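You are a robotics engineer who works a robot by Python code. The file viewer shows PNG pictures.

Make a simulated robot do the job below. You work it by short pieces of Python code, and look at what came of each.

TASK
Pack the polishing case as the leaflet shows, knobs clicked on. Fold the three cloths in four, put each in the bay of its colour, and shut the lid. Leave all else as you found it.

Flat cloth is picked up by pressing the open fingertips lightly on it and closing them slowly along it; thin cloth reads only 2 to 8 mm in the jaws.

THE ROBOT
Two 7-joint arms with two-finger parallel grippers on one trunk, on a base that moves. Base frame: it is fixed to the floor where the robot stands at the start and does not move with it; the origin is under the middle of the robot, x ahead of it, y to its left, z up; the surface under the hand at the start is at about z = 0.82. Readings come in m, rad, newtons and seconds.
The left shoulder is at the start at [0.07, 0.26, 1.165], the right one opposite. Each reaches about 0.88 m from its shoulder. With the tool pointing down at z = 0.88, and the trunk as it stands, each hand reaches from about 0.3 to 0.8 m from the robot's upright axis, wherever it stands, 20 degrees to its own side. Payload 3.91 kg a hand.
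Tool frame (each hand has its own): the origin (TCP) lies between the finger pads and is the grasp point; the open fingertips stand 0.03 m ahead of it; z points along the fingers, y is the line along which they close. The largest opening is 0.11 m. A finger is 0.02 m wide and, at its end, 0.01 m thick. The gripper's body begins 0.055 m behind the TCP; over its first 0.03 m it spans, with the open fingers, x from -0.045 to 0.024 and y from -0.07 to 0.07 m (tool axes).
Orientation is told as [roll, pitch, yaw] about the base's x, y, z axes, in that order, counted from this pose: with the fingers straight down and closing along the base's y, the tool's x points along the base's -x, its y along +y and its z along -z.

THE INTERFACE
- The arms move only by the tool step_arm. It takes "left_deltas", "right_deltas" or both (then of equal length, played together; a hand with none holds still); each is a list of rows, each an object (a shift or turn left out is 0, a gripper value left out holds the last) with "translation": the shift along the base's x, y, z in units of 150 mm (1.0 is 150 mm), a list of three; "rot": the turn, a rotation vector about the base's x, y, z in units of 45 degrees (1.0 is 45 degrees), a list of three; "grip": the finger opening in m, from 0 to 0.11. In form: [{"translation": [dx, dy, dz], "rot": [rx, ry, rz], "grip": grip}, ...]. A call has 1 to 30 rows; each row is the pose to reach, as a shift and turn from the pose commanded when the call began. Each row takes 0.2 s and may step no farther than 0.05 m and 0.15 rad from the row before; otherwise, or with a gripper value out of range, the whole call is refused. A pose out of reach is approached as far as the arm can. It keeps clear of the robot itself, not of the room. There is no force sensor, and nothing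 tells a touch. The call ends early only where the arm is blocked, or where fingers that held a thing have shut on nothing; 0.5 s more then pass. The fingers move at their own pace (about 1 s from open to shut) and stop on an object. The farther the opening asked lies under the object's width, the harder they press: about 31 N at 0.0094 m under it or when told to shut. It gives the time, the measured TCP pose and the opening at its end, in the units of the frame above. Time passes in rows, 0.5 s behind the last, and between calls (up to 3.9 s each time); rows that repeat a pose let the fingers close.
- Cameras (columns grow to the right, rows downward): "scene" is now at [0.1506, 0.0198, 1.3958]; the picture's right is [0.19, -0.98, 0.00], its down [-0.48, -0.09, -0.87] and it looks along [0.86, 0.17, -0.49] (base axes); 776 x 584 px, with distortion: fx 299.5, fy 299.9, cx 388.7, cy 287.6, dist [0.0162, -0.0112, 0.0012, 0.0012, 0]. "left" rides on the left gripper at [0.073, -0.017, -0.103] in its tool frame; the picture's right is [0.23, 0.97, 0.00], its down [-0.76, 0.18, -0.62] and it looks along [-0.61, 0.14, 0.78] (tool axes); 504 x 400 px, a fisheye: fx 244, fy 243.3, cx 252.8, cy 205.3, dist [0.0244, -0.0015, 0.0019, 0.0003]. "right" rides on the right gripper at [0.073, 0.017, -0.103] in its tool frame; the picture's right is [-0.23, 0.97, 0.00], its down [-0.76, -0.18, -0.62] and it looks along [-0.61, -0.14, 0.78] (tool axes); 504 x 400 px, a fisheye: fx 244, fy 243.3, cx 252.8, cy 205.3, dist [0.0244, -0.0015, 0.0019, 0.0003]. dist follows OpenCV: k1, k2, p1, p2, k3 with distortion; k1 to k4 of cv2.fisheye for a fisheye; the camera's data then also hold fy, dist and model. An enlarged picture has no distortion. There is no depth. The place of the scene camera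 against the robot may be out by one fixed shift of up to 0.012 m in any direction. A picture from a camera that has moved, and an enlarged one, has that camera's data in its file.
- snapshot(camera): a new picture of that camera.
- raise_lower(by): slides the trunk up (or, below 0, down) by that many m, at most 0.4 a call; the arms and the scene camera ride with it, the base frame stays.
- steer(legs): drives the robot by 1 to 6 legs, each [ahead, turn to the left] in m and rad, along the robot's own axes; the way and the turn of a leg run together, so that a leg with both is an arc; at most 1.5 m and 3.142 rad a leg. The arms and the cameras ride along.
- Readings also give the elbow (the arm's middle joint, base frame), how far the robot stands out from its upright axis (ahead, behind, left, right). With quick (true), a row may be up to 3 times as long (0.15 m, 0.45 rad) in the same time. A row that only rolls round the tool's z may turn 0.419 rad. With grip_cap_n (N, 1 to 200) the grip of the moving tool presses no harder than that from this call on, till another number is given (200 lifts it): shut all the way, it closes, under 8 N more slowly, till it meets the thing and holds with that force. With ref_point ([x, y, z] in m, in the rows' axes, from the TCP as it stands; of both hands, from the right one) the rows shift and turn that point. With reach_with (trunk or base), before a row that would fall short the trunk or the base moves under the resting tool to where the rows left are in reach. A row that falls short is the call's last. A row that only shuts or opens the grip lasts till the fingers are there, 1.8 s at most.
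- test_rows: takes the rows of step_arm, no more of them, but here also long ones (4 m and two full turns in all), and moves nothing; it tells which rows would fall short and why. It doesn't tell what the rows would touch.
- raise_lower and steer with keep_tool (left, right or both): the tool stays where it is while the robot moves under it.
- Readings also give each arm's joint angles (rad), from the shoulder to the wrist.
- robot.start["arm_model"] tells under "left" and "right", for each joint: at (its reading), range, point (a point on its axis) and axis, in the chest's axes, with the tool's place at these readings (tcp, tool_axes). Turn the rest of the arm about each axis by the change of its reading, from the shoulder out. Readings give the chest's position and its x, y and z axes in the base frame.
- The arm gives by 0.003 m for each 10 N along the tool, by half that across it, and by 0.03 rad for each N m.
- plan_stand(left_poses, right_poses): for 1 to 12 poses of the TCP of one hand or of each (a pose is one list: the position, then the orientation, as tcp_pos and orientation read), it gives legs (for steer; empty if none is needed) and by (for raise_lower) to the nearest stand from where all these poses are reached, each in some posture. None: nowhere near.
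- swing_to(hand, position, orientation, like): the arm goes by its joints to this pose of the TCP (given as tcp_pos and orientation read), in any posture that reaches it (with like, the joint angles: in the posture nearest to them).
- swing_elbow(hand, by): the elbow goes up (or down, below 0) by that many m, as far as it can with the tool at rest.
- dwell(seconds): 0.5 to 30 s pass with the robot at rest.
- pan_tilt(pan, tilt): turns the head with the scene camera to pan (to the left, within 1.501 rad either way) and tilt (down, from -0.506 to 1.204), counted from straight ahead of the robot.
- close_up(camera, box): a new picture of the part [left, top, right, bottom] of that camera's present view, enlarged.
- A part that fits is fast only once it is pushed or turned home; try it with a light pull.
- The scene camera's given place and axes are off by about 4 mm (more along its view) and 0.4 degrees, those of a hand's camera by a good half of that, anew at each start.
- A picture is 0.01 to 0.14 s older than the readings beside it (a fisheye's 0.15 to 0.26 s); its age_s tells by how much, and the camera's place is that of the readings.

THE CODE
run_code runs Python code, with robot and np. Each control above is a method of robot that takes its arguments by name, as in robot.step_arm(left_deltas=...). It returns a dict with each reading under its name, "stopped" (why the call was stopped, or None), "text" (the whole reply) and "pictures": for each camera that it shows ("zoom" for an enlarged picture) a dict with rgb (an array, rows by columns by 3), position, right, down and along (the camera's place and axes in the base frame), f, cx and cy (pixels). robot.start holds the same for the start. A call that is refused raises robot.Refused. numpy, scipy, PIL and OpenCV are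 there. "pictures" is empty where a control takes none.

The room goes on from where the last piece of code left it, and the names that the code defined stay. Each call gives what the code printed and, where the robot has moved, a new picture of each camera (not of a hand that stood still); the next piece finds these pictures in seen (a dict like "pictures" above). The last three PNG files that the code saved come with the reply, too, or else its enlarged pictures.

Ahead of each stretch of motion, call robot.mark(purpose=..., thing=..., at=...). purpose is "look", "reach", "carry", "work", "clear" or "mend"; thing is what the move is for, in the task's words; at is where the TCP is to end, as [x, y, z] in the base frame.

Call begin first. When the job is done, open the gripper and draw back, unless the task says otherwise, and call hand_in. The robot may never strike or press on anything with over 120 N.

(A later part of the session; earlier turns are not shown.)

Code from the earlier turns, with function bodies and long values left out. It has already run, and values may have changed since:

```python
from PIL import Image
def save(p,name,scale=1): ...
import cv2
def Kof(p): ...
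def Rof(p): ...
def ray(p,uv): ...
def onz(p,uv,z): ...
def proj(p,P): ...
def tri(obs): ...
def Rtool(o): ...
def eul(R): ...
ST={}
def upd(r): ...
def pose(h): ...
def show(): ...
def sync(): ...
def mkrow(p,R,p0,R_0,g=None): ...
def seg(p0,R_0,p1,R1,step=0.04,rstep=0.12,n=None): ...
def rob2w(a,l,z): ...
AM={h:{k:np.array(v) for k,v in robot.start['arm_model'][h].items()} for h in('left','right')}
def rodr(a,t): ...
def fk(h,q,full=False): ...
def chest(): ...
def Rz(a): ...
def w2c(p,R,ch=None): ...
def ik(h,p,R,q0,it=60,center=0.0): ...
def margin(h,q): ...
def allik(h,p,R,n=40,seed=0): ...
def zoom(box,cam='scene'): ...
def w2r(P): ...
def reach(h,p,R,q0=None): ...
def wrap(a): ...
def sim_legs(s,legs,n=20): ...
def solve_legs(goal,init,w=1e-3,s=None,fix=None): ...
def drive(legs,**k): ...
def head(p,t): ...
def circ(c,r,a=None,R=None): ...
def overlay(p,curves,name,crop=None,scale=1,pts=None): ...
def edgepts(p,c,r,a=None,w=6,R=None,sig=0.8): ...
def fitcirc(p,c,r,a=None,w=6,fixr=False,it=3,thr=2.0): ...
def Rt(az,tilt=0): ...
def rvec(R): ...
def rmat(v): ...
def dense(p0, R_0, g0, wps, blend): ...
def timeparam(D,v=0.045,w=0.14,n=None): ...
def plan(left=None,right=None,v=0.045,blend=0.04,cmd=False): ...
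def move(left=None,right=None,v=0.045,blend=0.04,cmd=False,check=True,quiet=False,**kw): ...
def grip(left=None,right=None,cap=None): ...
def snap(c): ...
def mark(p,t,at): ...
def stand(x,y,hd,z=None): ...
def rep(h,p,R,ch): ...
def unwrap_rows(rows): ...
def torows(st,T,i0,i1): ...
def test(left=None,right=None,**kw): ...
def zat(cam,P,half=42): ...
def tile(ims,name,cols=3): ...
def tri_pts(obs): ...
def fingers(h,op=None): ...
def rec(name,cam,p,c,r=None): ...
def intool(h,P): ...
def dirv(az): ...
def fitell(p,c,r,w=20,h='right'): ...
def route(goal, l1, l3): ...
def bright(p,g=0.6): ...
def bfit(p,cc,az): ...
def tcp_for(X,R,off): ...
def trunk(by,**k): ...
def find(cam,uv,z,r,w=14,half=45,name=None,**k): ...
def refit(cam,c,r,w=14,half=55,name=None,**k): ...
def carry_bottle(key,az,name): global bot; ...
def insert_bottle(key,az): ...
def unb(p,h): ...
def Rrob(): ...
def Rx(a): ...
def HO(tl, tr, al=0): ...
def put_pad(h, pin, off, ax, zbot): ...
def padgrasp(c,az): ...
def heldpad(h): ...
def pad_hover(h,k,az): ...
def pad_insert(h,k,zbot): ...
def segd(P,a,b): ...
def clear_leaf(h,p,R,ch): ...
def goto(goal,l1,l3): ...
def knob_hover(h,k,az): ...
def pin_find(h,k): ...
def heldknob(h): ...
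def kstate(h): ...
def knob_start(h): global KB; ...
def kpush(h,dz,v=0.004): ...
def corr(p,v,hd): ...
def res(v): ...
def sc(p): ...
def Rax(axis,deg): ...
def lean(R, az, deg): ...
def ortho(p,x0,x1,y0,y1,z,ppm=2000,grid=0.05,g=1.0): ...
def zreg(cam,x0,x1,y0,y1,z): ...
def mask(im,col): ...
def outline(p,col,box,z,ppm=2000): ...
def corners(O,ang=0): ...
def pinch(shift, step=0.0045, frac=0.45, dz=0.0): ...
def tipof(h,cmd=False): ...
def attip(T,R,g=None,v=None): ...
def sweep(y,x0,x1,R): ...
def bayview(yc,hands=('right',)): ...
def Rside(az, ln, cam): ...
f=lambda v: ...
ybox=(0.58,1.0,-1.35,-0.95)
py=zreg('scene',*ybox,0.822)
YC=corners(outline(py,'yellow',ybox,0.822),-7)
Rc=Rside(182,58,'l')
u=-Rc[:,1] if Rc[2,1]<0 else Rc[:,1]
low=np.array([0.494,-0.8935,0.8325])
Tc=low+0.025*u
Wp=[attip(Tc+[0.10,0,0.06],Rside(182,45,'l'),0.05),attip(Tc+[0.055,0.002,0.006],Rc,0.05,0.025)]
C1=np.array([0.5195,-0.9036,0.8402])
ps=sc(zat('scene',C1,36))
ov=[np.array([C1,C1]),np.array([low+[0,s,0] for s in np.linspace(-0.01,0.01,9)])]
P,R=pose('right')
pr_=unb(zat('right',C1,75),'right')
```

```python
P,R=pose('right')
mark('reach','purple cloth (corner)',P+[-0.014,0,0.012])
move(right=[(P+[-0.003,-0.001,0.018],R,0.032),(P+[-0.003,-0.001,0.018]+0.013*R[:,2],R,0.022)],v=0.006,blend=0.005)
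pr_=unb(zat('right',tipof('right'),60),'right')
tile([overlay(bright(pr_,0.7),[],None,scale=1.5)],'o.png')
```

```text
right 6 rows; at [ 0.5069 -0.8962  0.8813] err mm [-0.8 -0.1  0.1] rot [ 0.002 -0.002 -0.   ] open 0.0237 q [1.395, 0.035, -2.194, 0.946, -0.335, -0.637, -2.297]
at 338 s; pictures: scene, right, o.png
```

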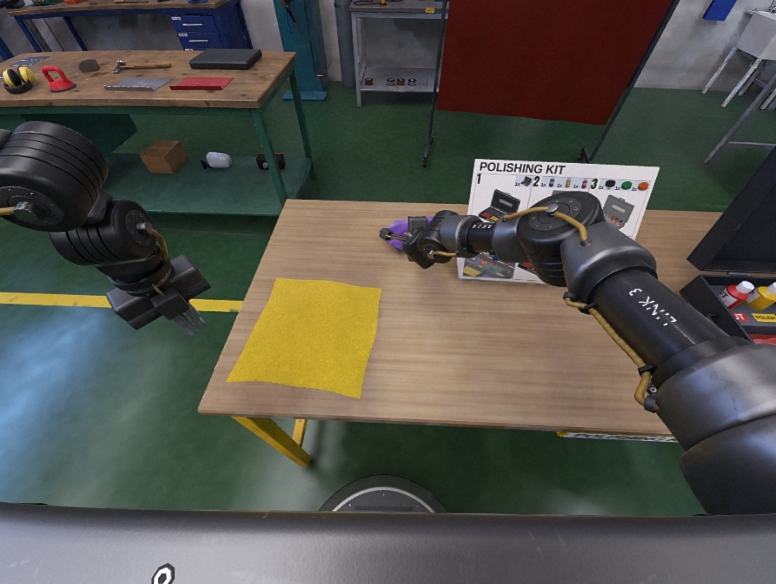

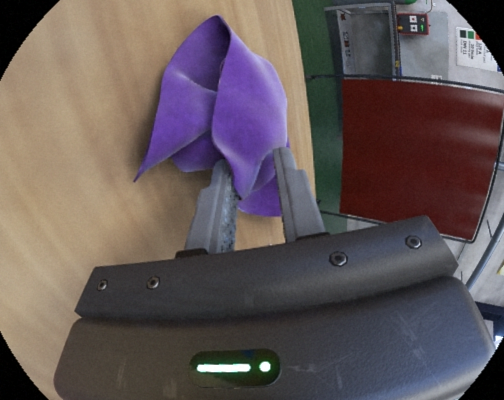

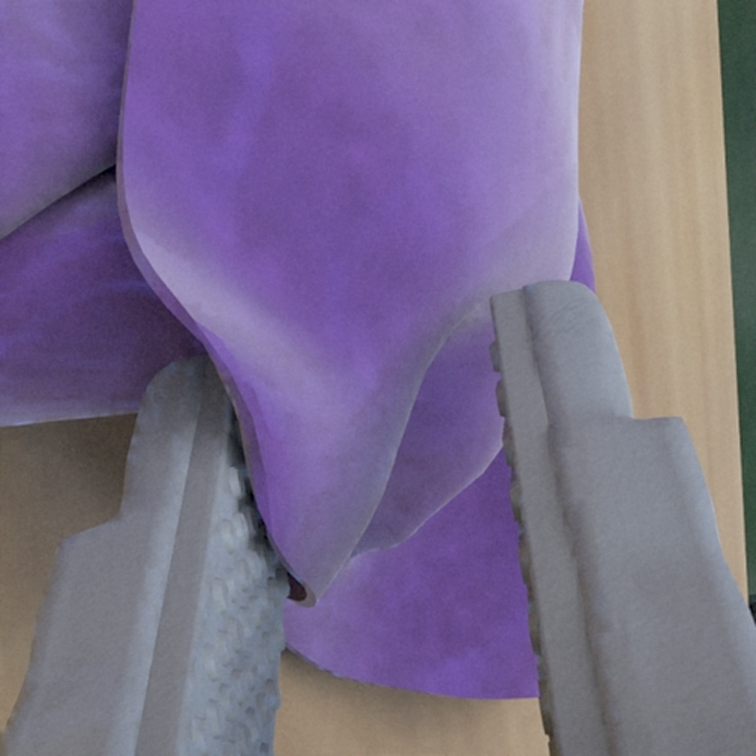

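```python
grip(right=0.0)
pg=unb(zat('right',tipof('right'),60),'right')
T=tipof('right')
Rh=Rside(182,45,'l')
Wp=[attip(T+[0.03,-0.005,0.10],Rc),attip([0.68,-0.92,1.12],Rh),attip([0.79,-0.92,1.255],Rh)]
print(ST['right_opening'],test(right=Wp,v=0.035))
tile([overlay(bright(pg,0.7),[],None,scale=1.5)],'o.png')
```

```text
right opening 0.002 None
0.002 (16, 'every row is in reach')
at 339 s; pictures: scene, right, o.png
```

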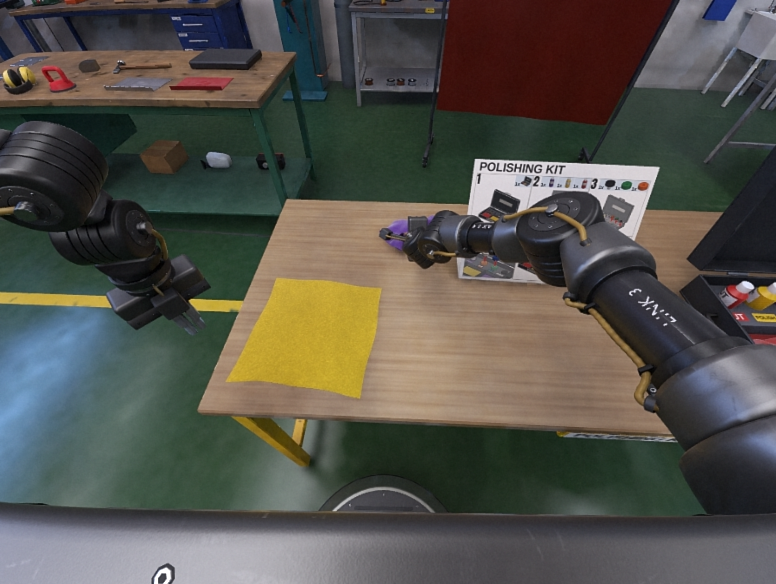

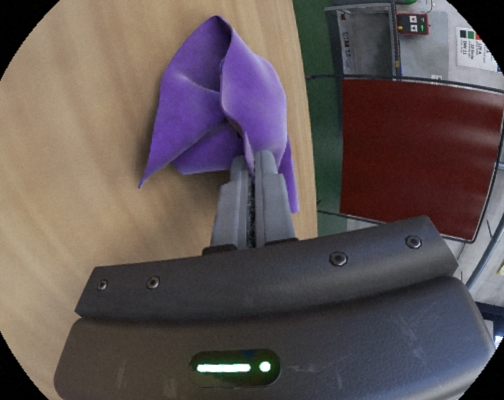

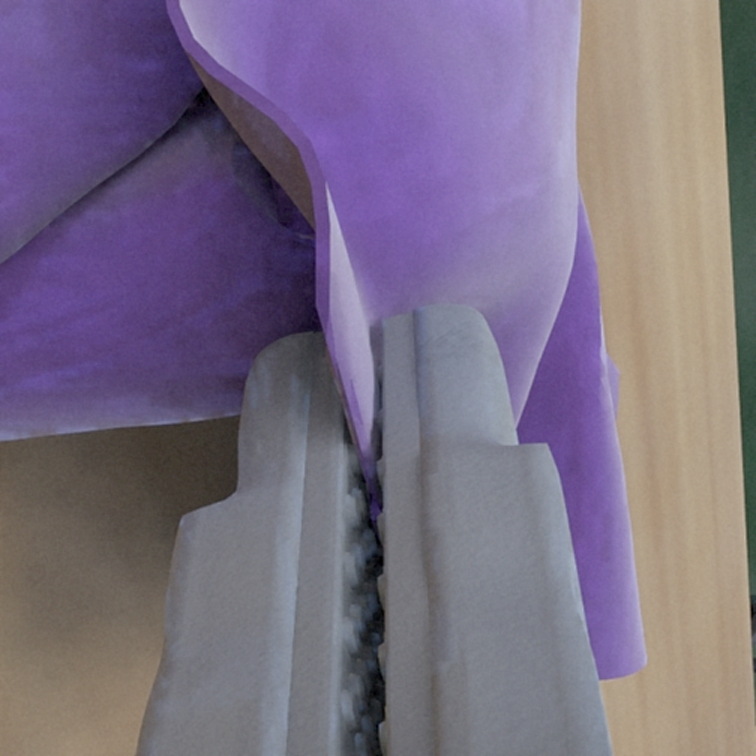

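```python
Wp=[attip(T+[0.02,-0.005,0.12],Rc),attip([0.62,-0.91,1.17],Rh),attip([0.78,-0.91,1.255],Rh)]
mark('carry','purple cloth (lift to hang open)',Wp[-1][0])
move(right=Wp,v=0.035,blend=0.06)
```

```text
right 16 rows; at [ 0.8018 -0.9086  1.2759] err mm [ 0.6  0.7 -0.3] rot [-0.002  0.002  0.001] open 0.002 q [2.527, 0.147, -1.845, 2.178, -1.248, -0.012, -1.157]
at 342 s; pictures: scene, right
```

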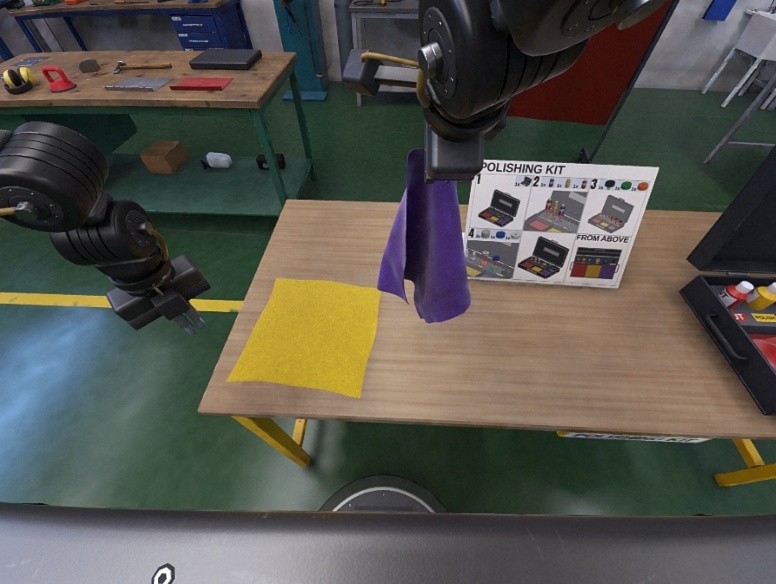

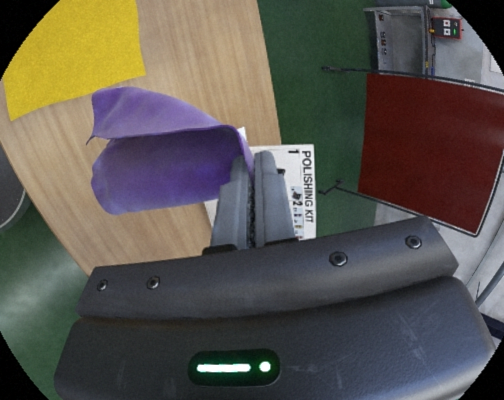

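```python
H1=sc(zoom([330,140,530,340]));H2=unb(zoom([70,60,270,240],'right'),'right');H3=sc(zoom([360,235,490,333]))
LL=snap('left')
tile([cv2.resize(bright(p_,0.75)['rgb'],None,fx=s,fy=s,interpolation=cv2.INTER_CUBIC) for p_,s in((H1,1.3),(H2,1.5))],'o.png')
Image.fromarray(bright(H3,0.7)['rgb']).save('o2.png');print(H1['rgb'].shape,H2['rgb'].shape)
```

```text
(584, 776, 3) (504, 504, 3)
at 346 s; pictures: o2.png
```

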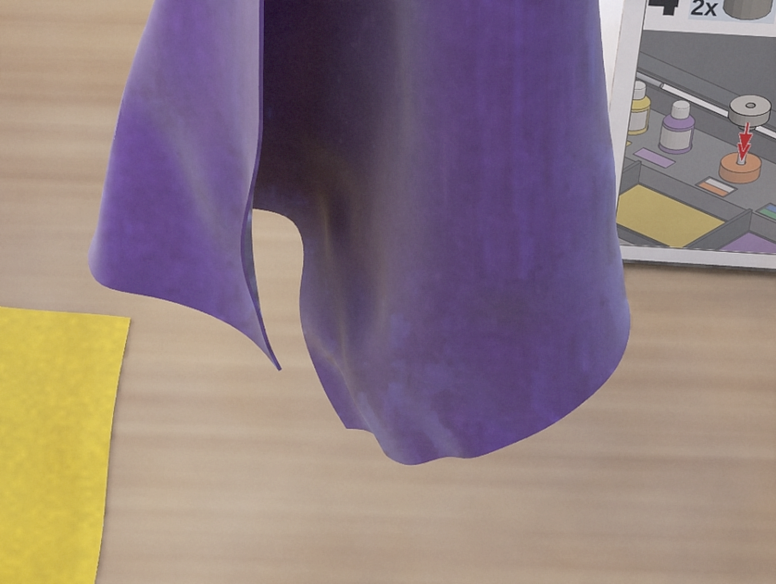

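View /workdir/runs/start0/o.png

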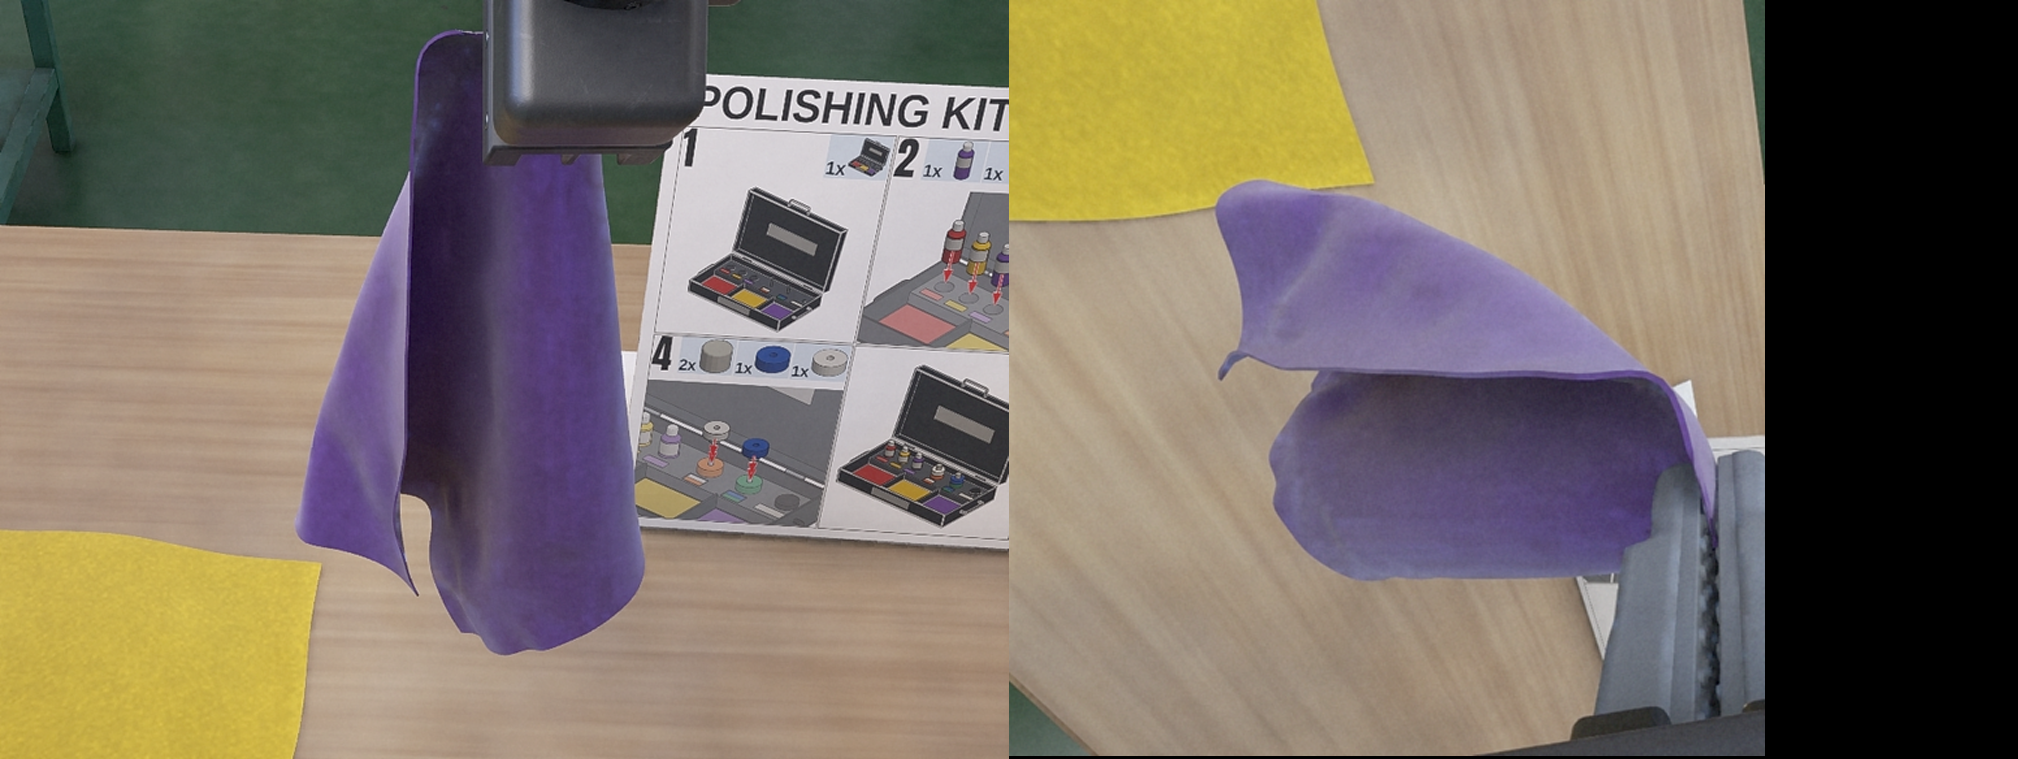

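```python
X2,e=tri([(H3,[280,369]),(H2,[212/1.5,378/1.5])]);print('tip',X2,e,'dist from jaws',np.linalg.norm(X2-tipof('right')))
X3,e=tri([(H3,[90,262]),(H2,[215/1.5,195/1.5])]);print('left lobe',X3,e)
# edge points: match along epipolar lines
edge2=np.array([[212,378],[222,360],[235,352],[265,366],[330,371],[420,372],[520,377],[620,374]])/1.5
edge1=np.array([[418,595],[405,560],[397,520],[403,470],[408,400],[408,300],[410,200],[415,100]])/1.3
d1=np.concatenate([np.linspace(edge1[i],edge1[i+1],30) for i in range(len(edge1)-1)])
for uv in edge2:
    o=[tri([(H1,a),(H2,uv)]) for a in d1];b=min(o,key=lambda t:t[1][0]);print(b[0],round(b[1][0],4))
H4=unb(zoom([70,100,154,184],'right'),'right');Image.fromarray(cv2.resize(bright(H4,0.7)['rgb'],None,fx=1.5,fy=1.5)).save('o3.png')
```

```text
tip [ 0.8275 -0.9315  1.0073] [0.0003263396660541729, 0.00032633966605402967] dist from jaws 0.25280860548246964
left lobe [ 0.7922 -0.9911  1.0156] [0.00046463634765885753, 0.0004646363476591118]
[ 0.8367 -0.9433  1.0906] 0.0
[ 0.8277 -0.9435  1.0634] 0.0002
[ 0.8216 -0.9434  1.0563] 0.0005
[ 0.8216 -0.9418  1.0942] 0.0
[ 0.8158 -0.9423  1.1442] 0.0001
[ 0.81   -0.9443  1.1958] 0.0
[ 0.8054 -0.945   1.2348] 0.0001
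[ 0.7892 -0.9422  1.2435] 0.0023
at 348 s; pictures: o3.png
```

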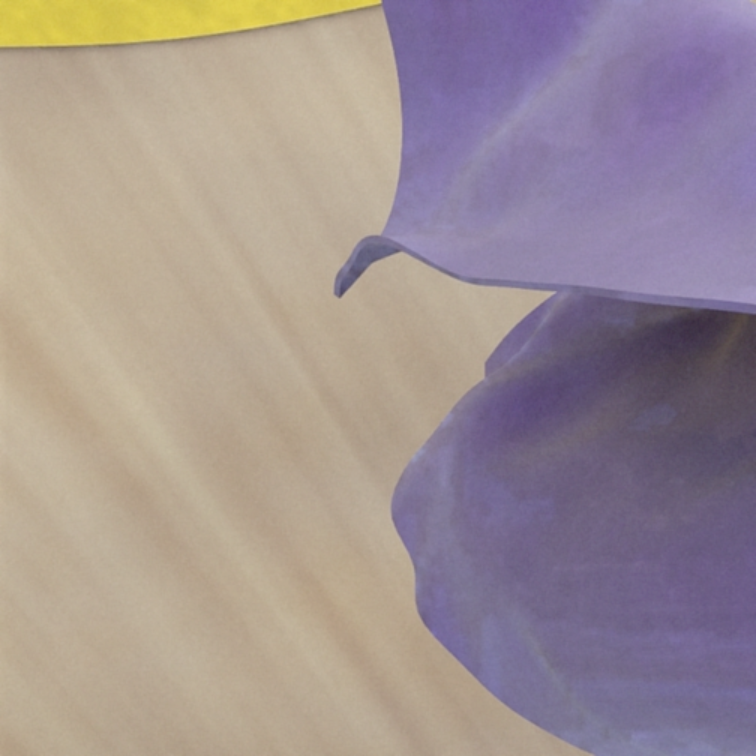

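```python
import inspect
show() if callable(show) and len(inspect.signature(show).parameters)==0 else None
```

```text
left [0.8875, -1.3021, 1.0198] [0.004, -0.002, 0.801] 0.0046 [2.051, 0.873, -2.145, 2.307, -1.223, 0.094, 0.592] [0.978, -1.507, 1.362]
right [0.8018, -0.9086, 1.2759] [0.787, 0.002, 1.607] 0.002 [2.527, 0.147, -1.845, 2.178, -1.248, -0.012, -1.157] [0.992, -0.688, 1.56]
base [1.2878, -0.9707, -3.136] chest [1.2882, -0.9731, 1.2556] t 342.2 stopped None
at 348 s; pictures: none, as the robot has not moved
```

```python
pS=snap('scene');pL=snap('left');pR=snap('right')
Image.fromarray(bright(pS,0.75)['rgb']).resize((1552,1168),Image.LANCZOS).save('a.png')
tile([bright(pL,0.75)['rgb'],bright(pR,0.75)['rgb']],'b.png',2)
```

```text
at 348 s; pictures: a.png, b.png
```

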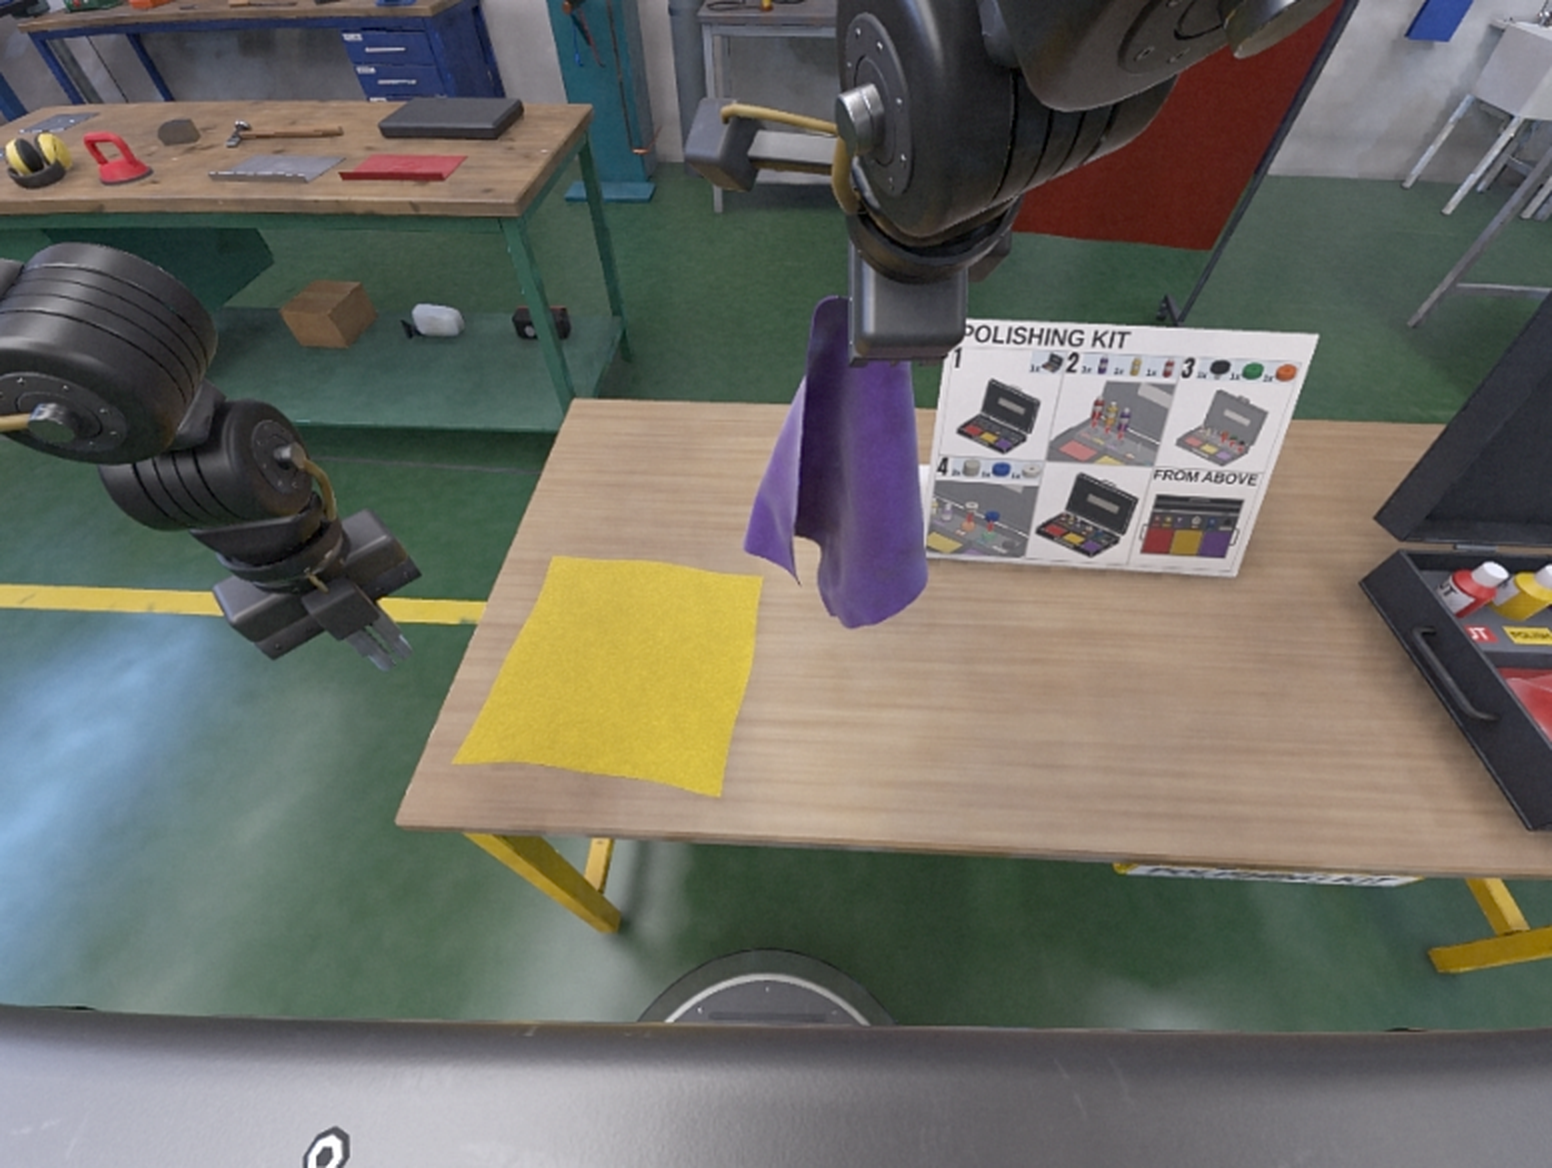

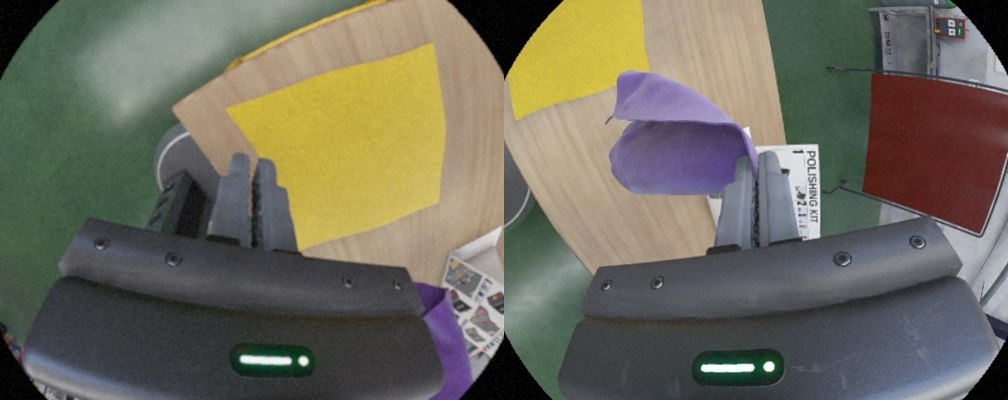

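```python
C2=np.array([0.8275,-0.9315,1.007])
zs=sc(zoom([330,130,530,330],'scene'))
zr=unb(zoom([80,50,280,230],'right'),'right')
Image.fromarray(bright(zs,0.7)['rgb']).save('a.png');Image.fromarray(bright(zr,0.7)['rgb']).save('b.png')
print(zs['rgb'].shape,zr['rgb'].shape,proj(zs,C2),proj(zr,C2))
print(zs['position'],zr['position'])
```

```text
(584, 776, 3) (504, 504, 3) [320.3445 487.5038] [115.421  276.4603]
[ 1.1624 -0.9638  1.4505] [ 0.8661 -0.98    1.3591]
at 348 s; pictures: a.png, b.png
```

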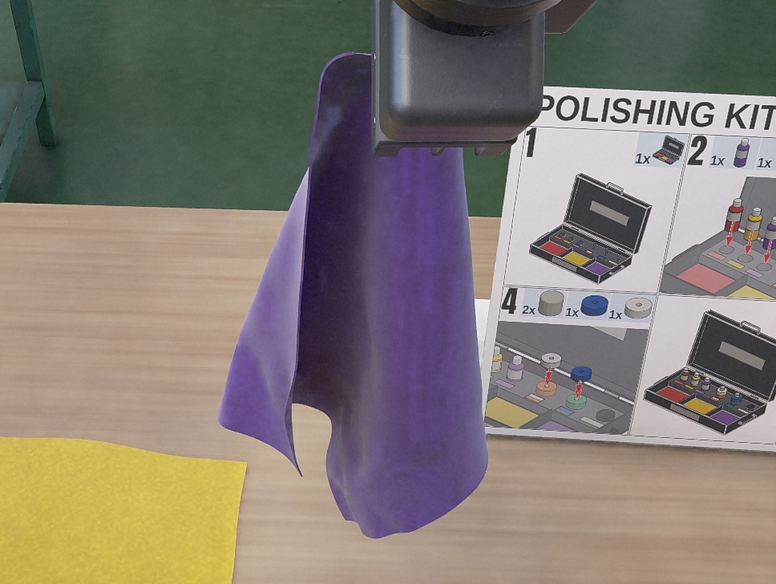

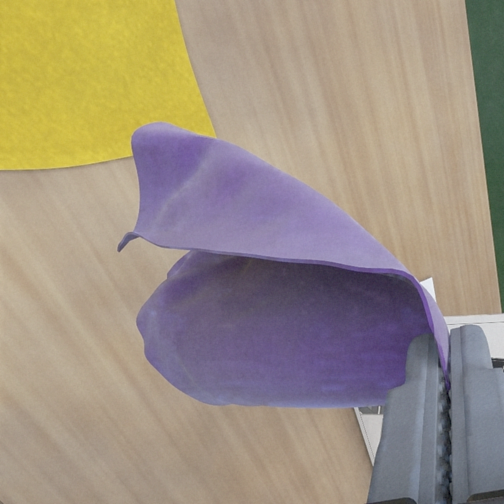

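```python
X,e=tri([(zs,(301,476)),(zr,(120,251))]);print(X,e)
X2,e=tri([(zs,(220,424)),(zr,(158,124))]);print(X2,e)
# edge
eS=np.array([(301,476),(296,455),(294,425),(294,390),(296,350),(298,300),(301,250),(305,200),(310,160),(314,110),(321,70)])
eR=np.array([(120,251),(124,240),(134,235),(150,241),(180,248),(230,253),(280,258),(330,265),(380,271),(410,277),(428,305),(440,335)])
from scipy.interpolate import interp1d
tt=np.linspace(0,len(eR)-1,600);eRd=interp1d(np.arange(len(eR)),eR,axis=0)(tt)
for uv in eS:
    best=min(((tri([(zs,uv),(zr,w)]),w) for w in eRd),key=lambda a:a[0][1][0])
    print(uv,best[0][0].round(4),np.round(best[0][1],4),best[1].round(0))
zs2=sc(zoom([365,240,425,305],'scene'));zr2=unb(zoom([115,105,175,165],'right'),'right')
tile([bright(zs2,0.7)['rgb'],bright(zr2,0.7)['rgb']],'a.png',2)
```

```text
[ 0.8172 -0.9435  1.0053] [6.735572562278868e-05, 6.735572562293188e-05]
[ 0.7541 -1.0003  0.9824] [0.000781870446609745, 0.000781870446609312]
[301 476] [ 0.7955 -0.9423  0.9773] [0. 0.] [145. 239.]
[296 455] [ 0.8184 -0.9476  1.028 ] [0. 0.] [122. 247.]
[294 425] [ 0.8247 -0.95    1.0635] [0. 0.] [121. 250.]
[294 390] [ 0.8121 -0.9505  1.08  ] [0. 0.] [153. 242.]
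[296 350] [ 0.8131 -0.9504  1.1129] [0. 0.] [169. 245.]
[298 300] [ 0.8131 -0.9506  1.1487] [0. 0.] [194. 249.]
[301 250] [ 0.8108 -0.9502  1.1787] [0. 0.] [227. 253.]
[305 200] [ 0.8074 -0.9493  1.2052] [0. 0.] [267. 257.]
[310 160] [ 0.8039 -0.9477  1.2241] [0. 0.] [306. 262.]
[314 110] [ 0.802  -0.947   1.2475] [0. 0.] [354. 268.]
[321  70] [ 0.798  -0.9448  1.2634] [0. 0.] [403. 276.]
at 348 s; pictures: a.png
```

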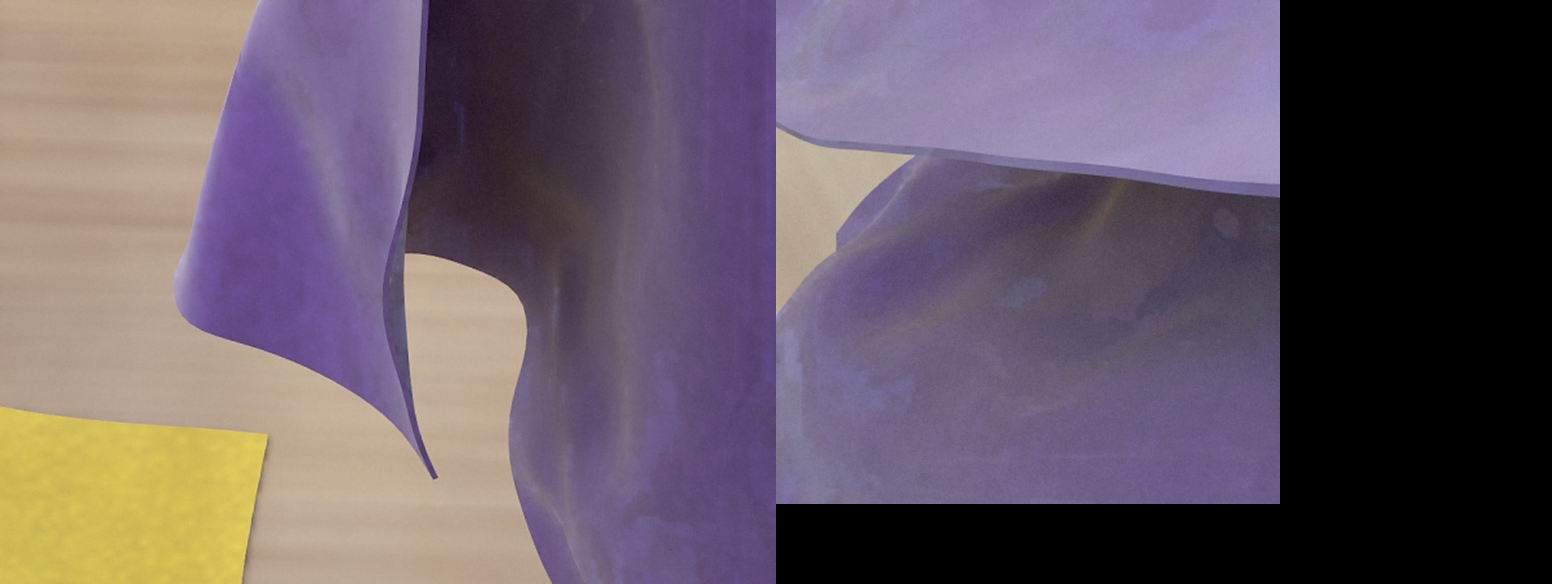

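```python
ch=chest();print(ch[0],AM['left']['range'].round(2).tolist())
C2=np.array([0.817,-0.947,1.005])
for az in (150,165,180):
  for tl in (70,80,90,100):
    R=Rt(az,tl);T=C2+[-0.022,-0.008,0.018]
    print(az,tl,rep('left',T-0.03*R[:,2],R,ch))
print('lay')
for ln in (0,30,45):
  for inw in (0,15):
    for P in ([0.85,-0.94,1.14],[0.72,-0.94,0.97],[0.85,-0.94,0.835]):
        R=Rside(180,ln,'r');R=Rax(R[:,1],inw*np.sign(np.cross(R[:,1],R[:,2])[1]))@R
        print(ln,inw,P,rep('left',np.array(P)-0.03*R[:,2],R,ch))
```

```text
[ 1.2882 -0.9731  1.2556] [[-1.15, 2.97], [-0.4, 2.57], [-2.57, 2.57], [0.03, 2.51], [-1.47, 1.47], [-2.01, 2.01], [-3.0, 3.0]]
150 70 (array([ 1.43,  0.26, -1.82,  2.31, -0.88, -1.5 , -0.58]), 0.2, 'elbow', array([ 0.85, -1.3 ,  1.2 ]), 'wrist', array([ 0.97, -1.06,  1.1 ]))
150 80 (array([ 1.53,  0.09, -2.08,  2.27, -1.05, -1.75, -0.13]), 0.24, 'elbow', array([ 0.84, -1.24,  1.23]), 'wrist', array([ 0.98, -1.06,  1.06]))
150 90 (array([ 1.61, -0.07, -2.38,  2.2 , -0.84, -1.98, -0.01]), 0.03, 'elbow', array([ 0.84, -1.18,  1.25]), 'wrist', array([ 0.99, -1.07,  1.02]))
150 100 (array([ 0.79,  0.3 , -1.95,  2.06,  1.44, -0.43, -2.97]), 0.03, 'elbow', array([ 0.97, -1.32,  0.99]), 'wrist', array([ 0.98, -1.06,  0.98]))
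165 70 (array([ 1.42,  0.16, -2.02,  2.26,  0.04, -1.8 , -1.25]), 0.21, 'elbow', array([ 0.85, -1.27,  1.19]), 'wrist', array([ 0.99, -1.01,  1.1 ]))
165 80 (array([ 1.21,  0.16, -1.76,  2.22, -0.78, -1.93, -0.74]), 0.08, 'elbow', array([ 0.87, -1.27,  1.12]), 'wrist', array([ 1.  , -1.01,  1.06]))
165 90 ('none', array([ 0.46, -0.01, -0.23]))
165 100 ('none', array([ 0.46, -0.01, -0.24]))
180 70 ('none', array([ 0.46, -0.02, -0.22]))
180 80 ('none', array([ 0.46, -0.02, -0.23]))
180 90 ('none', array([ 0.46, -0.02, -0.23]))
180 100 ('none', array([ 0.46, -0.02, -0.24]))
lay
0 0 [0.85, -0.94, 1.14] (array([ 2.3 , -0.09, -1.92,  1.72, -1.03,  0.65, -1.29]), 0.31, 'elbow', array([ 0.93, -1.17,  1.5 ]), 'wrist', array([ 0.85, -0.94,  1.36]))
0 0 [0.72, -0.94, 0.97] (array([ 1.84, -0.22, -2.13,  1.15, -1.1 ,  0.48, -1.73]), 0.18, 'elbow', array([ 0.86, -1.13,  1.34]), 'wrist', array([ 0.72, -0.94,  1.19]))
0 0 [0.85, -0.94, 0.835] (array([ 1.55, -0.15, -2.03,  1.56, -1.11, -0.01, -1.43]), 0.25, 'elbow', array([ 0.85, -1.15,  1.24]), 'wrist', array([ 0.85, -0.94,  1.06]))
0 15 [0.85, -0.94, 1.14] (array([ 2.17,  0.13, -1.79,  1.88, -0.96,  0.46, -1.24]), 0.5, 'elbow', array([ 0.9 , -1.25,  1.46]), 'wrist', array([ 0.85, -1.  ,  1.35]))
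0 15 [0.72, -0.94, 0.97] (array([ 1.77,  0.02, -1.96,  1.35, -0.97,  0.33, -1.73]), 0.42, 'elbow', array([ 0.85, -1.21,  1.32]), 'wrist', array([ 0.72, -1.  ,  1.18]))
0 15 [0.85, -0.94, 0.835] (array([ 1.46,  0.08, -1.92,  1.72, -0.97, -0.17, -1.56]), 0.48, 'elbow', array([ 0.84, -1.24,  1.2 ]), 'wrist', array([ 0.85, -1.  ,  1.05]))
30 0 [0.85, -0.94, 1.14] (array([ 2.42, -0.18, -1.86,  2.08, -1.11,  0.12, -0.9 ]), 0.22, 'elbow', array([ 0.97, -1.14,  1.53]), 'wrist', array([ 0.96, -0.94,  1.33]))
30 0 [0.72, -0.94, 0.97] (array([ 0.66, -0.18, -0.73,  1.73, -0.1 , -1.95,  2.41]), 0.06, 'elbow', array([ 0.97, -1.15,  0.98]), 'wrist', array([ 0.83, -0.94,  1.16]))
30 0 [0.85, -0.94, 0.835] (array([ 0.5 ,  0.06, -1.22,  1.9 ,  0.02, -1.83,  2.78]), 0.17, 'elbow', array([ 1.03, -1.23,  0.93]), 'wrist', array([ 0.96, -0.94,  1.03]))
30 15 [0.85, -0.94, 1.14] (array([ 2.31,  0.02, -1.81,  2.23, -1.04, -0.12, -0.96]), 0.28, 'elbow', array([ 0.94, -1.21,  1.51]), 'wrist', array([ 0.96, -1.  ,  1.32]))
30 15 [0.72, -0.94, 0.97] (array([ 0.5 , -0.25, -0.5 ,  1.84, -0.  , -1.81,  2.06]), 0.15, 'elbow', array([ 1.02, -1.13,  0.95]), 'wrist', array([ 0.83, -1.  ,  1.15]))
30 15 [0.85, -0.94, 0.835] (array([ 0.22,  0.05, -0.82,  2.01, -0.29, -1.58,  2.64]), 0.36, 'elbow', array([ 1.11, -1.23,  0.89]), 'wrist', array([ 0.96, -1.  ,  1.02]))
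45 0 [0.85, -0.94, 1.14] (array([ 2.5 , -0.34, -1.88,  2.21, -1.2 , -0.1 , -0.63]), 0.06, 'elbow', array([ 1.  , -1.08,  1.53]), 'wrist', array([ 1.01, -0.94,  1.3 ]))
45 0 [0.72, -0.94, 0.97] (array([ 0.76,  0.01, -1.06,  1.84, -0.08, -1.81,  2.7 ]), 0.19, 'elbow', array([ 0.95, -1.21,  0.99]), 'wrist', array([ 0.88, -0.94,  1.13]))
45 0 [0.85, -0.94, 0.835] (array([ 0.99,  0.03, -2.05,  1.9 ,  0.68, -1.83,  2.96]), 0.04, 'elbow', array([ 0.91, -1.22,  1.03]), 'wrist', array([ 1.01, -0.94,  0.99]))
45 15 [0.85, -0.94, 1.14] (array([ 2.43, -0.18, -1.9 ,  2.37, -1.11, -0.4 , -0.68]), 0.14, 'elbow', array([ 0.97, -1.14,  1.53]), 'wrist', array([ 1.  , -1.  ,  1.29]))
45 15 [0.72, -0.94, 0.97] (array([ 0.49, -0.06, -0.65,  1.94, -0.38, -1.59,  2.54]), 0.34, 'elbow', array([ 1.02, -1.19,  0.94]), 'wrist', array([ 0.87, -1.  ,  1.12]))
45 15 [0.85, -0.94, 0.835] (array([ 1.  ,  0.15, -2.15,  2.  ,  0.95, -1.52,  2.77]), 0.23, 'elbow', array([ 0.91, -1.26,  1.04]), 'wrist', array([ 1.  , -1.  ,  0.99]))
at 348 s; pictures: none, as the robot has not moved
```

```python
lS=np.array([(296,466),(290,457),(280,449),(270,443),(258,437),(245,433),(232,429)])
lR=np.array([(120,251),(119,244),(125,234),(136,229),(140,215),(141,198),(139,180),(135,160),(132,140),(136,129)])
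tt=np.linspace(0,len(lR)-1,400);lRd=interp1d(np.arange(len(lR)),lR,axis=0)(tt)
for uv in lS:
    best=min(((tri([(zs,uv),(zr,w)]),w) for w in lRd),key=lambda a:a[0][1][0])
    print(uv,best[0][0].round(4),np.round(best[0][1],4),best[1].round(0))
for az in (155,165,175):
  for tl in (70,80,90):
    R=Rt(az,tl);T=np.array([0.797,-0.958,1.022]);P=T-0.03*R[:,2]
    pre=P-0.08*R[:,2]
    n,t=test(left=[(np.array([0.93,-1.12,1.04]),Rt((az+225)/2-15,tl*0.65),0.055,None),(pre,R,0.055,None),(P,R,0.055,None)])
    print(az,tl,n,t[:330])
```

```text
[296 466] [ 0.8175 -0.9471  1.0159] [0. 0.] [119. 246.]
[290 457] [ 0.8139 -0.9511  1.0203] [0. 0.] [123. 237.]
[280 449] [ 0.7983 -0.9572  1.0093] [0. 0.] [139. 218.]
[270 443] [ 0.7936 -0.9638  1.0095] [0. 0.] [141. 204.]
[258 437] [ 0.7895 -0.9718  1.0106] [0. 0.] [140. 188.]
[245 433] [ 0.7859 -0.9805  1.0103] [0. 0.] [137. 170.]
[232 429] [ 0.7826 -0.9892  1.0102] [0. 0.] [134. 152.]
155 70 16 left hand would fall short: row 3, 4, 5, 6, 7, 8, 9, 10, 11, 12, 13, 14, 15, 16 (row 3: joint 4 at its end (1 is at the shoulder); short by 0.007 m and 0.035 rad; another posture of the arm reaches the last pose; with reach_with the robot looks for a place from which the rows are in reach)
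155 80 16 left hand would fall short: row 3, 4, 5, 6, 7, 8, 9, 10, 11, 12, 13, 14, 15, 16 (row 3: joint 3, 4 at its end (1 is at the shoulder); short by 0.008 m and 0.052 rad; another posture of the arm reaches the last pose; with reach_with the robot looks for a place from which the rows are in reach)
155 90 17 left hand would fall short: row 3, 4, 5, 6, 7, 8, 9, 10, 11, 12, 13, 14, 15, 16, 17 (row 3: joint 3, 4 at its end (1 is at the shoulder); short by 0.008 m and 0.052 rad; another posture of the arm reaches the last pose; with reach_with the robot looks for a place from which the rows are in reach)
165 70 15 left hand would fall short: row 3, 4, 5, 6, 7, 8, 9, 10, 11, 12, 13, 14, 15 (row 3: joint 4 at its end (1 is at the shoulder); short by 0.009 m and 0.052 rad; another posture of the arm reaches the last pose; with reach_with the robot looks for a place from which the rows are in reach)
165 80 16 left hand would fall short: row 3, 4, 5, 6, 7, 8, 9, 10, 11, 12, 13, 14, 15, 16 (row 3: joint 3, 4 at its end (1 is at the shoulder); short by 0.007 m and 0.035 rad; another posture of the arm reaches the last pose; with reach_with the robot looks for a place from which the rows are in reach)
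165 90 17 left hand would fall short: row 3, 4, 5, 6, 7, 8, 9, 10, 11, 12, 13, 14, 15, 16, 17 (row 3: joint 3, 4 at its end (1 is at the shoulder); short by 0.008 m and 0.052 rad; another posture of the arm reaches the last pose; with reach_with the robot looks for a place from which the rows are in reach)
175 70 14 left hand would fall short: row 3, 4, 5, 6, 7, 8, 9, 10, 11, 12, 13, 14 (row 3: joint 3, 4 at its end (1 is at the shoulder); short by 0.009 m and 0.052 rad; another posture of the arm reaches the last pose; with reach_with the robot looks for a place from which the rows are in reach)
175 80 15 left hand would fall short: row 3, 4, 5, 6, 7, 8, 9, 10, 11, 12, 13, 14, 15 (row 3: joint 3, 4 at its end (1 is at the shoulder); short by 0.01 m and 0.052 rad; the last pose is in reach with the trunk moved by 0.1 m; with reach_with the robot looks for a place from which the rows are in reach)
175 90 16 left hand would fall short: row 3, 4, 5, 6, 7, 8, 9, 10, 11, 12, 13, 14, 15, 16 (row 3: joint 3, 4 at its end (1 is at the shoulder); short by 0.01 m and 0.07 rad; another posture of the arm reaches the last pose; with reach_with the robot looks for a place from which the rows are in reach)
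at 348 s; pictures: scene
```

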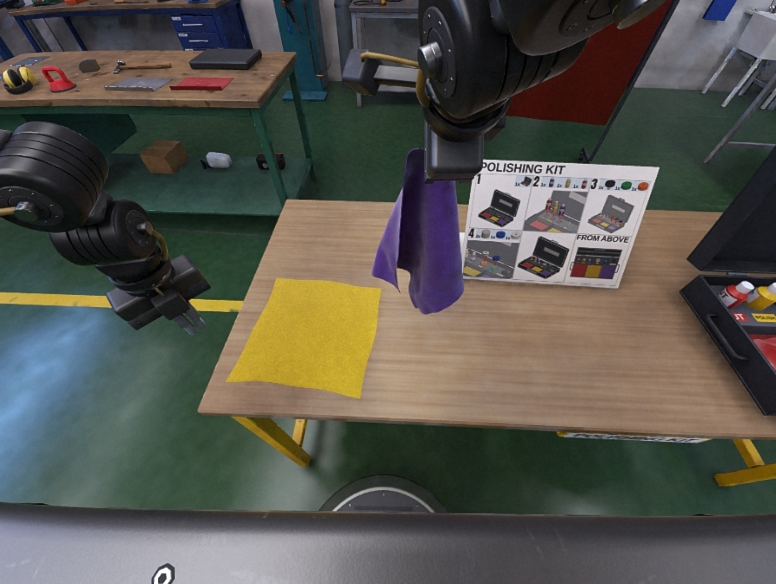

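```python
pr,Rr=pose('right')
for yaw,ln,Pr in ((-40,45,[0.76,-0.92,1.276]),(-45,45,[0.75,-0.90,1.276]),(-45,45,[0.76,-0.91,1.30]),(-55,45,[0.76,-0.90,1.276])):
    Rn=Rz(np.radians(yaw))@Rr;Pr=np.array(Pr)
    Cn=Pr+Rz(np.radians(yaw))@(np.array([0.817,-0.947,1.005])-pr)
    print('yaw',yaw,'C2',Cn.round(3),test(right=[(Pr,Rn,0,None)])[1][:200],rep('right',Pr,Rn,ch))
    for az,tl in ((145,80),(145,90),(155,80)):
        R=Rt(az,tl);T=Cn+0.02*dirv(az)+[0,0,0.018];P=T-0.03*R[:,2];pre=P-0.07*R[:,2]
        n,t=test(left=[(np.array([0.83,-1.16,1.04]),Rt(175,tl*0.5),0.055,None),(pre,R,0.055,None),(P,R,0.055,None)])
        print('   ',az,tl,n,t[:200],rep('left',P,R,ch)[:2])
```

```text
yaw -40 C2 [ 0.747 -0.959  1.005] every row is in reach (array([ 2.61, -0.28, -2.19,  1.69, -1.27,  0.42, -0.83]), 0.12, 'elbow', array([ 1.02, -0.84,  1.56]), 'wrist', array([ 0.87, -1.  ,  1.41]))
    145 80 17 left hand would fall short: row 9, 10, 11, 12, 13, 14, 15, 16 (row 9: joint 3, 4 at its end (1 is at the shoulder); short by 0.02 m and 0.14 rad; another posture of the arm reaches the last pose; with (array([ 1.14,  0.41, -1.94,  2.08,  0.88, -0.93, -2.38]), 0.43)
    145 90 18 left hand would fall short: row 7, 8, 9, 10, 11, 12, 13, 14, 15, 16, 17, 18 (row 7: joint 3, 4 at its end (1 is at the shoulder); short by 0.017 m and 0.14 rad; another posture of the arm reaches the  (array([ 1.7 , -0.21, -2.54,  1.99, -1.24, -1.85,  0.64]), 0.03)
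    155 80 17 left hand would fall short: row 9, 10, 11, 12, 13, 14, 15, 16, 17 (row 9: joint 3, 4 at its end (1 is at the shoulder); short by 0.017 m and 0.14 rad; another posture of the arm reaches the last pose; (array([ 1.7 , -0.05, -2.25,  2.07, -1.02, -1.59,  0.13]), 0.31)
yaw -45 C2 [ 0.734 -0.938  1.005] every row is in reach (array([ 2.6 , -0.28, -2.24,  1.66, -1.29,  0.45, -0.82]), 0.12, 'elbow', array([ 1.02, -0.84,  1.55]), 'wrist', array([ 0.85, -0.99,  1.41]))
    145 80 17 left hand would fall short: row 9, 10, 12, 13, 14, 15, 16, 17 (row 9: joint 3, 4 at its end (1 is at the shoulder); short by 0.021 m and 0.14 rad; another posture of the arm reaches the last pose; wit (array([ 1.21,  0.35, -1.98,  2.01,  0.84, -0.95, -2.26]), 0.51)
    145 90 18 left hand would fall short: row 7, 8, 9, 10, 11, 12, 13, 14, 15, 16, 17, 18 (row 7: joint 3, 4 at its end (1 is at the shoulder); short by 0.017 m and 0.14 rad; another posture of the arm reaches the  (array([ 1.69, -0.28, -2.54,  1.89, -1.37, -1.79,  0.79]), 0.03)
    155 80 17 left hand would fall short: row 9, 10, 11, 12, 13, 14, 15, 16, 17 (row 9: joint 3, 4 at its end (1 is at the shoulder); short by 0.018 m and 0.14 rad; another posture of the arm reaches the last pose; (array([ 1.76, -0.15, -2.33,  2.  , -0.95, -1.51,  0.18]), 0.24)
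yaw -45 C2 [ 0.744 -0.948  1.029] every row is in reach (array([ 2.66, -0.3 , -2.24,  1.62, -1.29,  0.52, -0.86]), 0.1, 'elbow', array([ 1.04, -0.85,  1.56]), 'wrist', array([ 0.86, -1.  ,  1.43]))
    145 80 17 left hand would fall short: row 9, 10, 11, 12, 13, 14, 15, 16, 17 (row 9: joint 3, 4 at its end (1 is at the shoulder); short by 0.021 m and 0.14 rad; another posture of the arm reaches the last pose; (array([ 1.24,  0.38, -1.97,  2.1 ,  0.87, -1.  , -2.3 ]), 0.42)
    145 90 18 left hand would fall short: row 7, 8, 9, 10, 11, 12, 13, 14, 15, 16, 17, 18 (row 7: joint 3, 4 at its end (1 is at the shoulder); short by 0.017 m and 0.14 rad; another posture of the arm reaches the  (array([ 1.78, -0.24, -2.52,  2.02, -1.21, -1.79,  0.62]), 0.05)
    155 80 17 left hand would fall short: row 9, 10, 11, 12, 13, 14, 15, 16, 17 (row 9: joint 3, 4 at its end (1 is at the shoulder); short by 0.017 m and 0.14 rad; another posture of the arm reaches the last pose; (array([ 1.73, -0.02, -2.17,  2.09, -0.98, -1.54,  0.02]), 0.39)
yaw -55 C2 [ 0.737 -0.934  1.005] right hand would fall short: row 7, 8 (row 7: the arm would meet the robot's body; short by 0.003 m and 0.052 rad; no clear posture reaches the last pose from here; it does with the base 0.1 m ahead a (array([ 2.61, -0.36, -2.31,  1.58, -1.32,  0.6 , -0.76]), 0.04, 'elbow', array([ 1.02, -0.87,  1.54]), 'wrist', array([ 0.84, -1.01,  1.41]))
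    145 80 17 left hand would fall short: row 9, 10, 12, 13, 14, 15, 16, 17 (row 9: joint 3, 4 at its end (1 is at the shoulder); short by 0.021 m and 0.14 rad; another posture of the arm reaches the last pose; wit (array([ 1.2 ,  0.34, -1.99,  2.01,  0.87, -0.96, -2.28]), 0.5)
    145 90 18 left hand would fall short: row 7, 8, 9, 10, 11, 12, 13, 14, 15, 16, 17, 18 (row 7: joint 3, 4 at its end (1 is at the shoulder); short by 0.017 m and 0.14 rad; another posture of the arm reaches the  (array([ 1.7 , -0.29, -2.54,  1.91, -1.32, -1.78,  0.74]), 0.03)
    155 80 17 left hand would fall short: row 9, 10, 11, 12, 13, 14, 15, 16, 17 (row 9: joint 3, 4 at its end (1 is at the shoulder); short by 0.017 m and 0.14 rad; another posture of the arm reaches the last pose; (array([ 1.74, -0.13, -2.29,  2.  , -0.95, -1.52,  0.13]), 0.27)
at 348 s; pictures: scene
```

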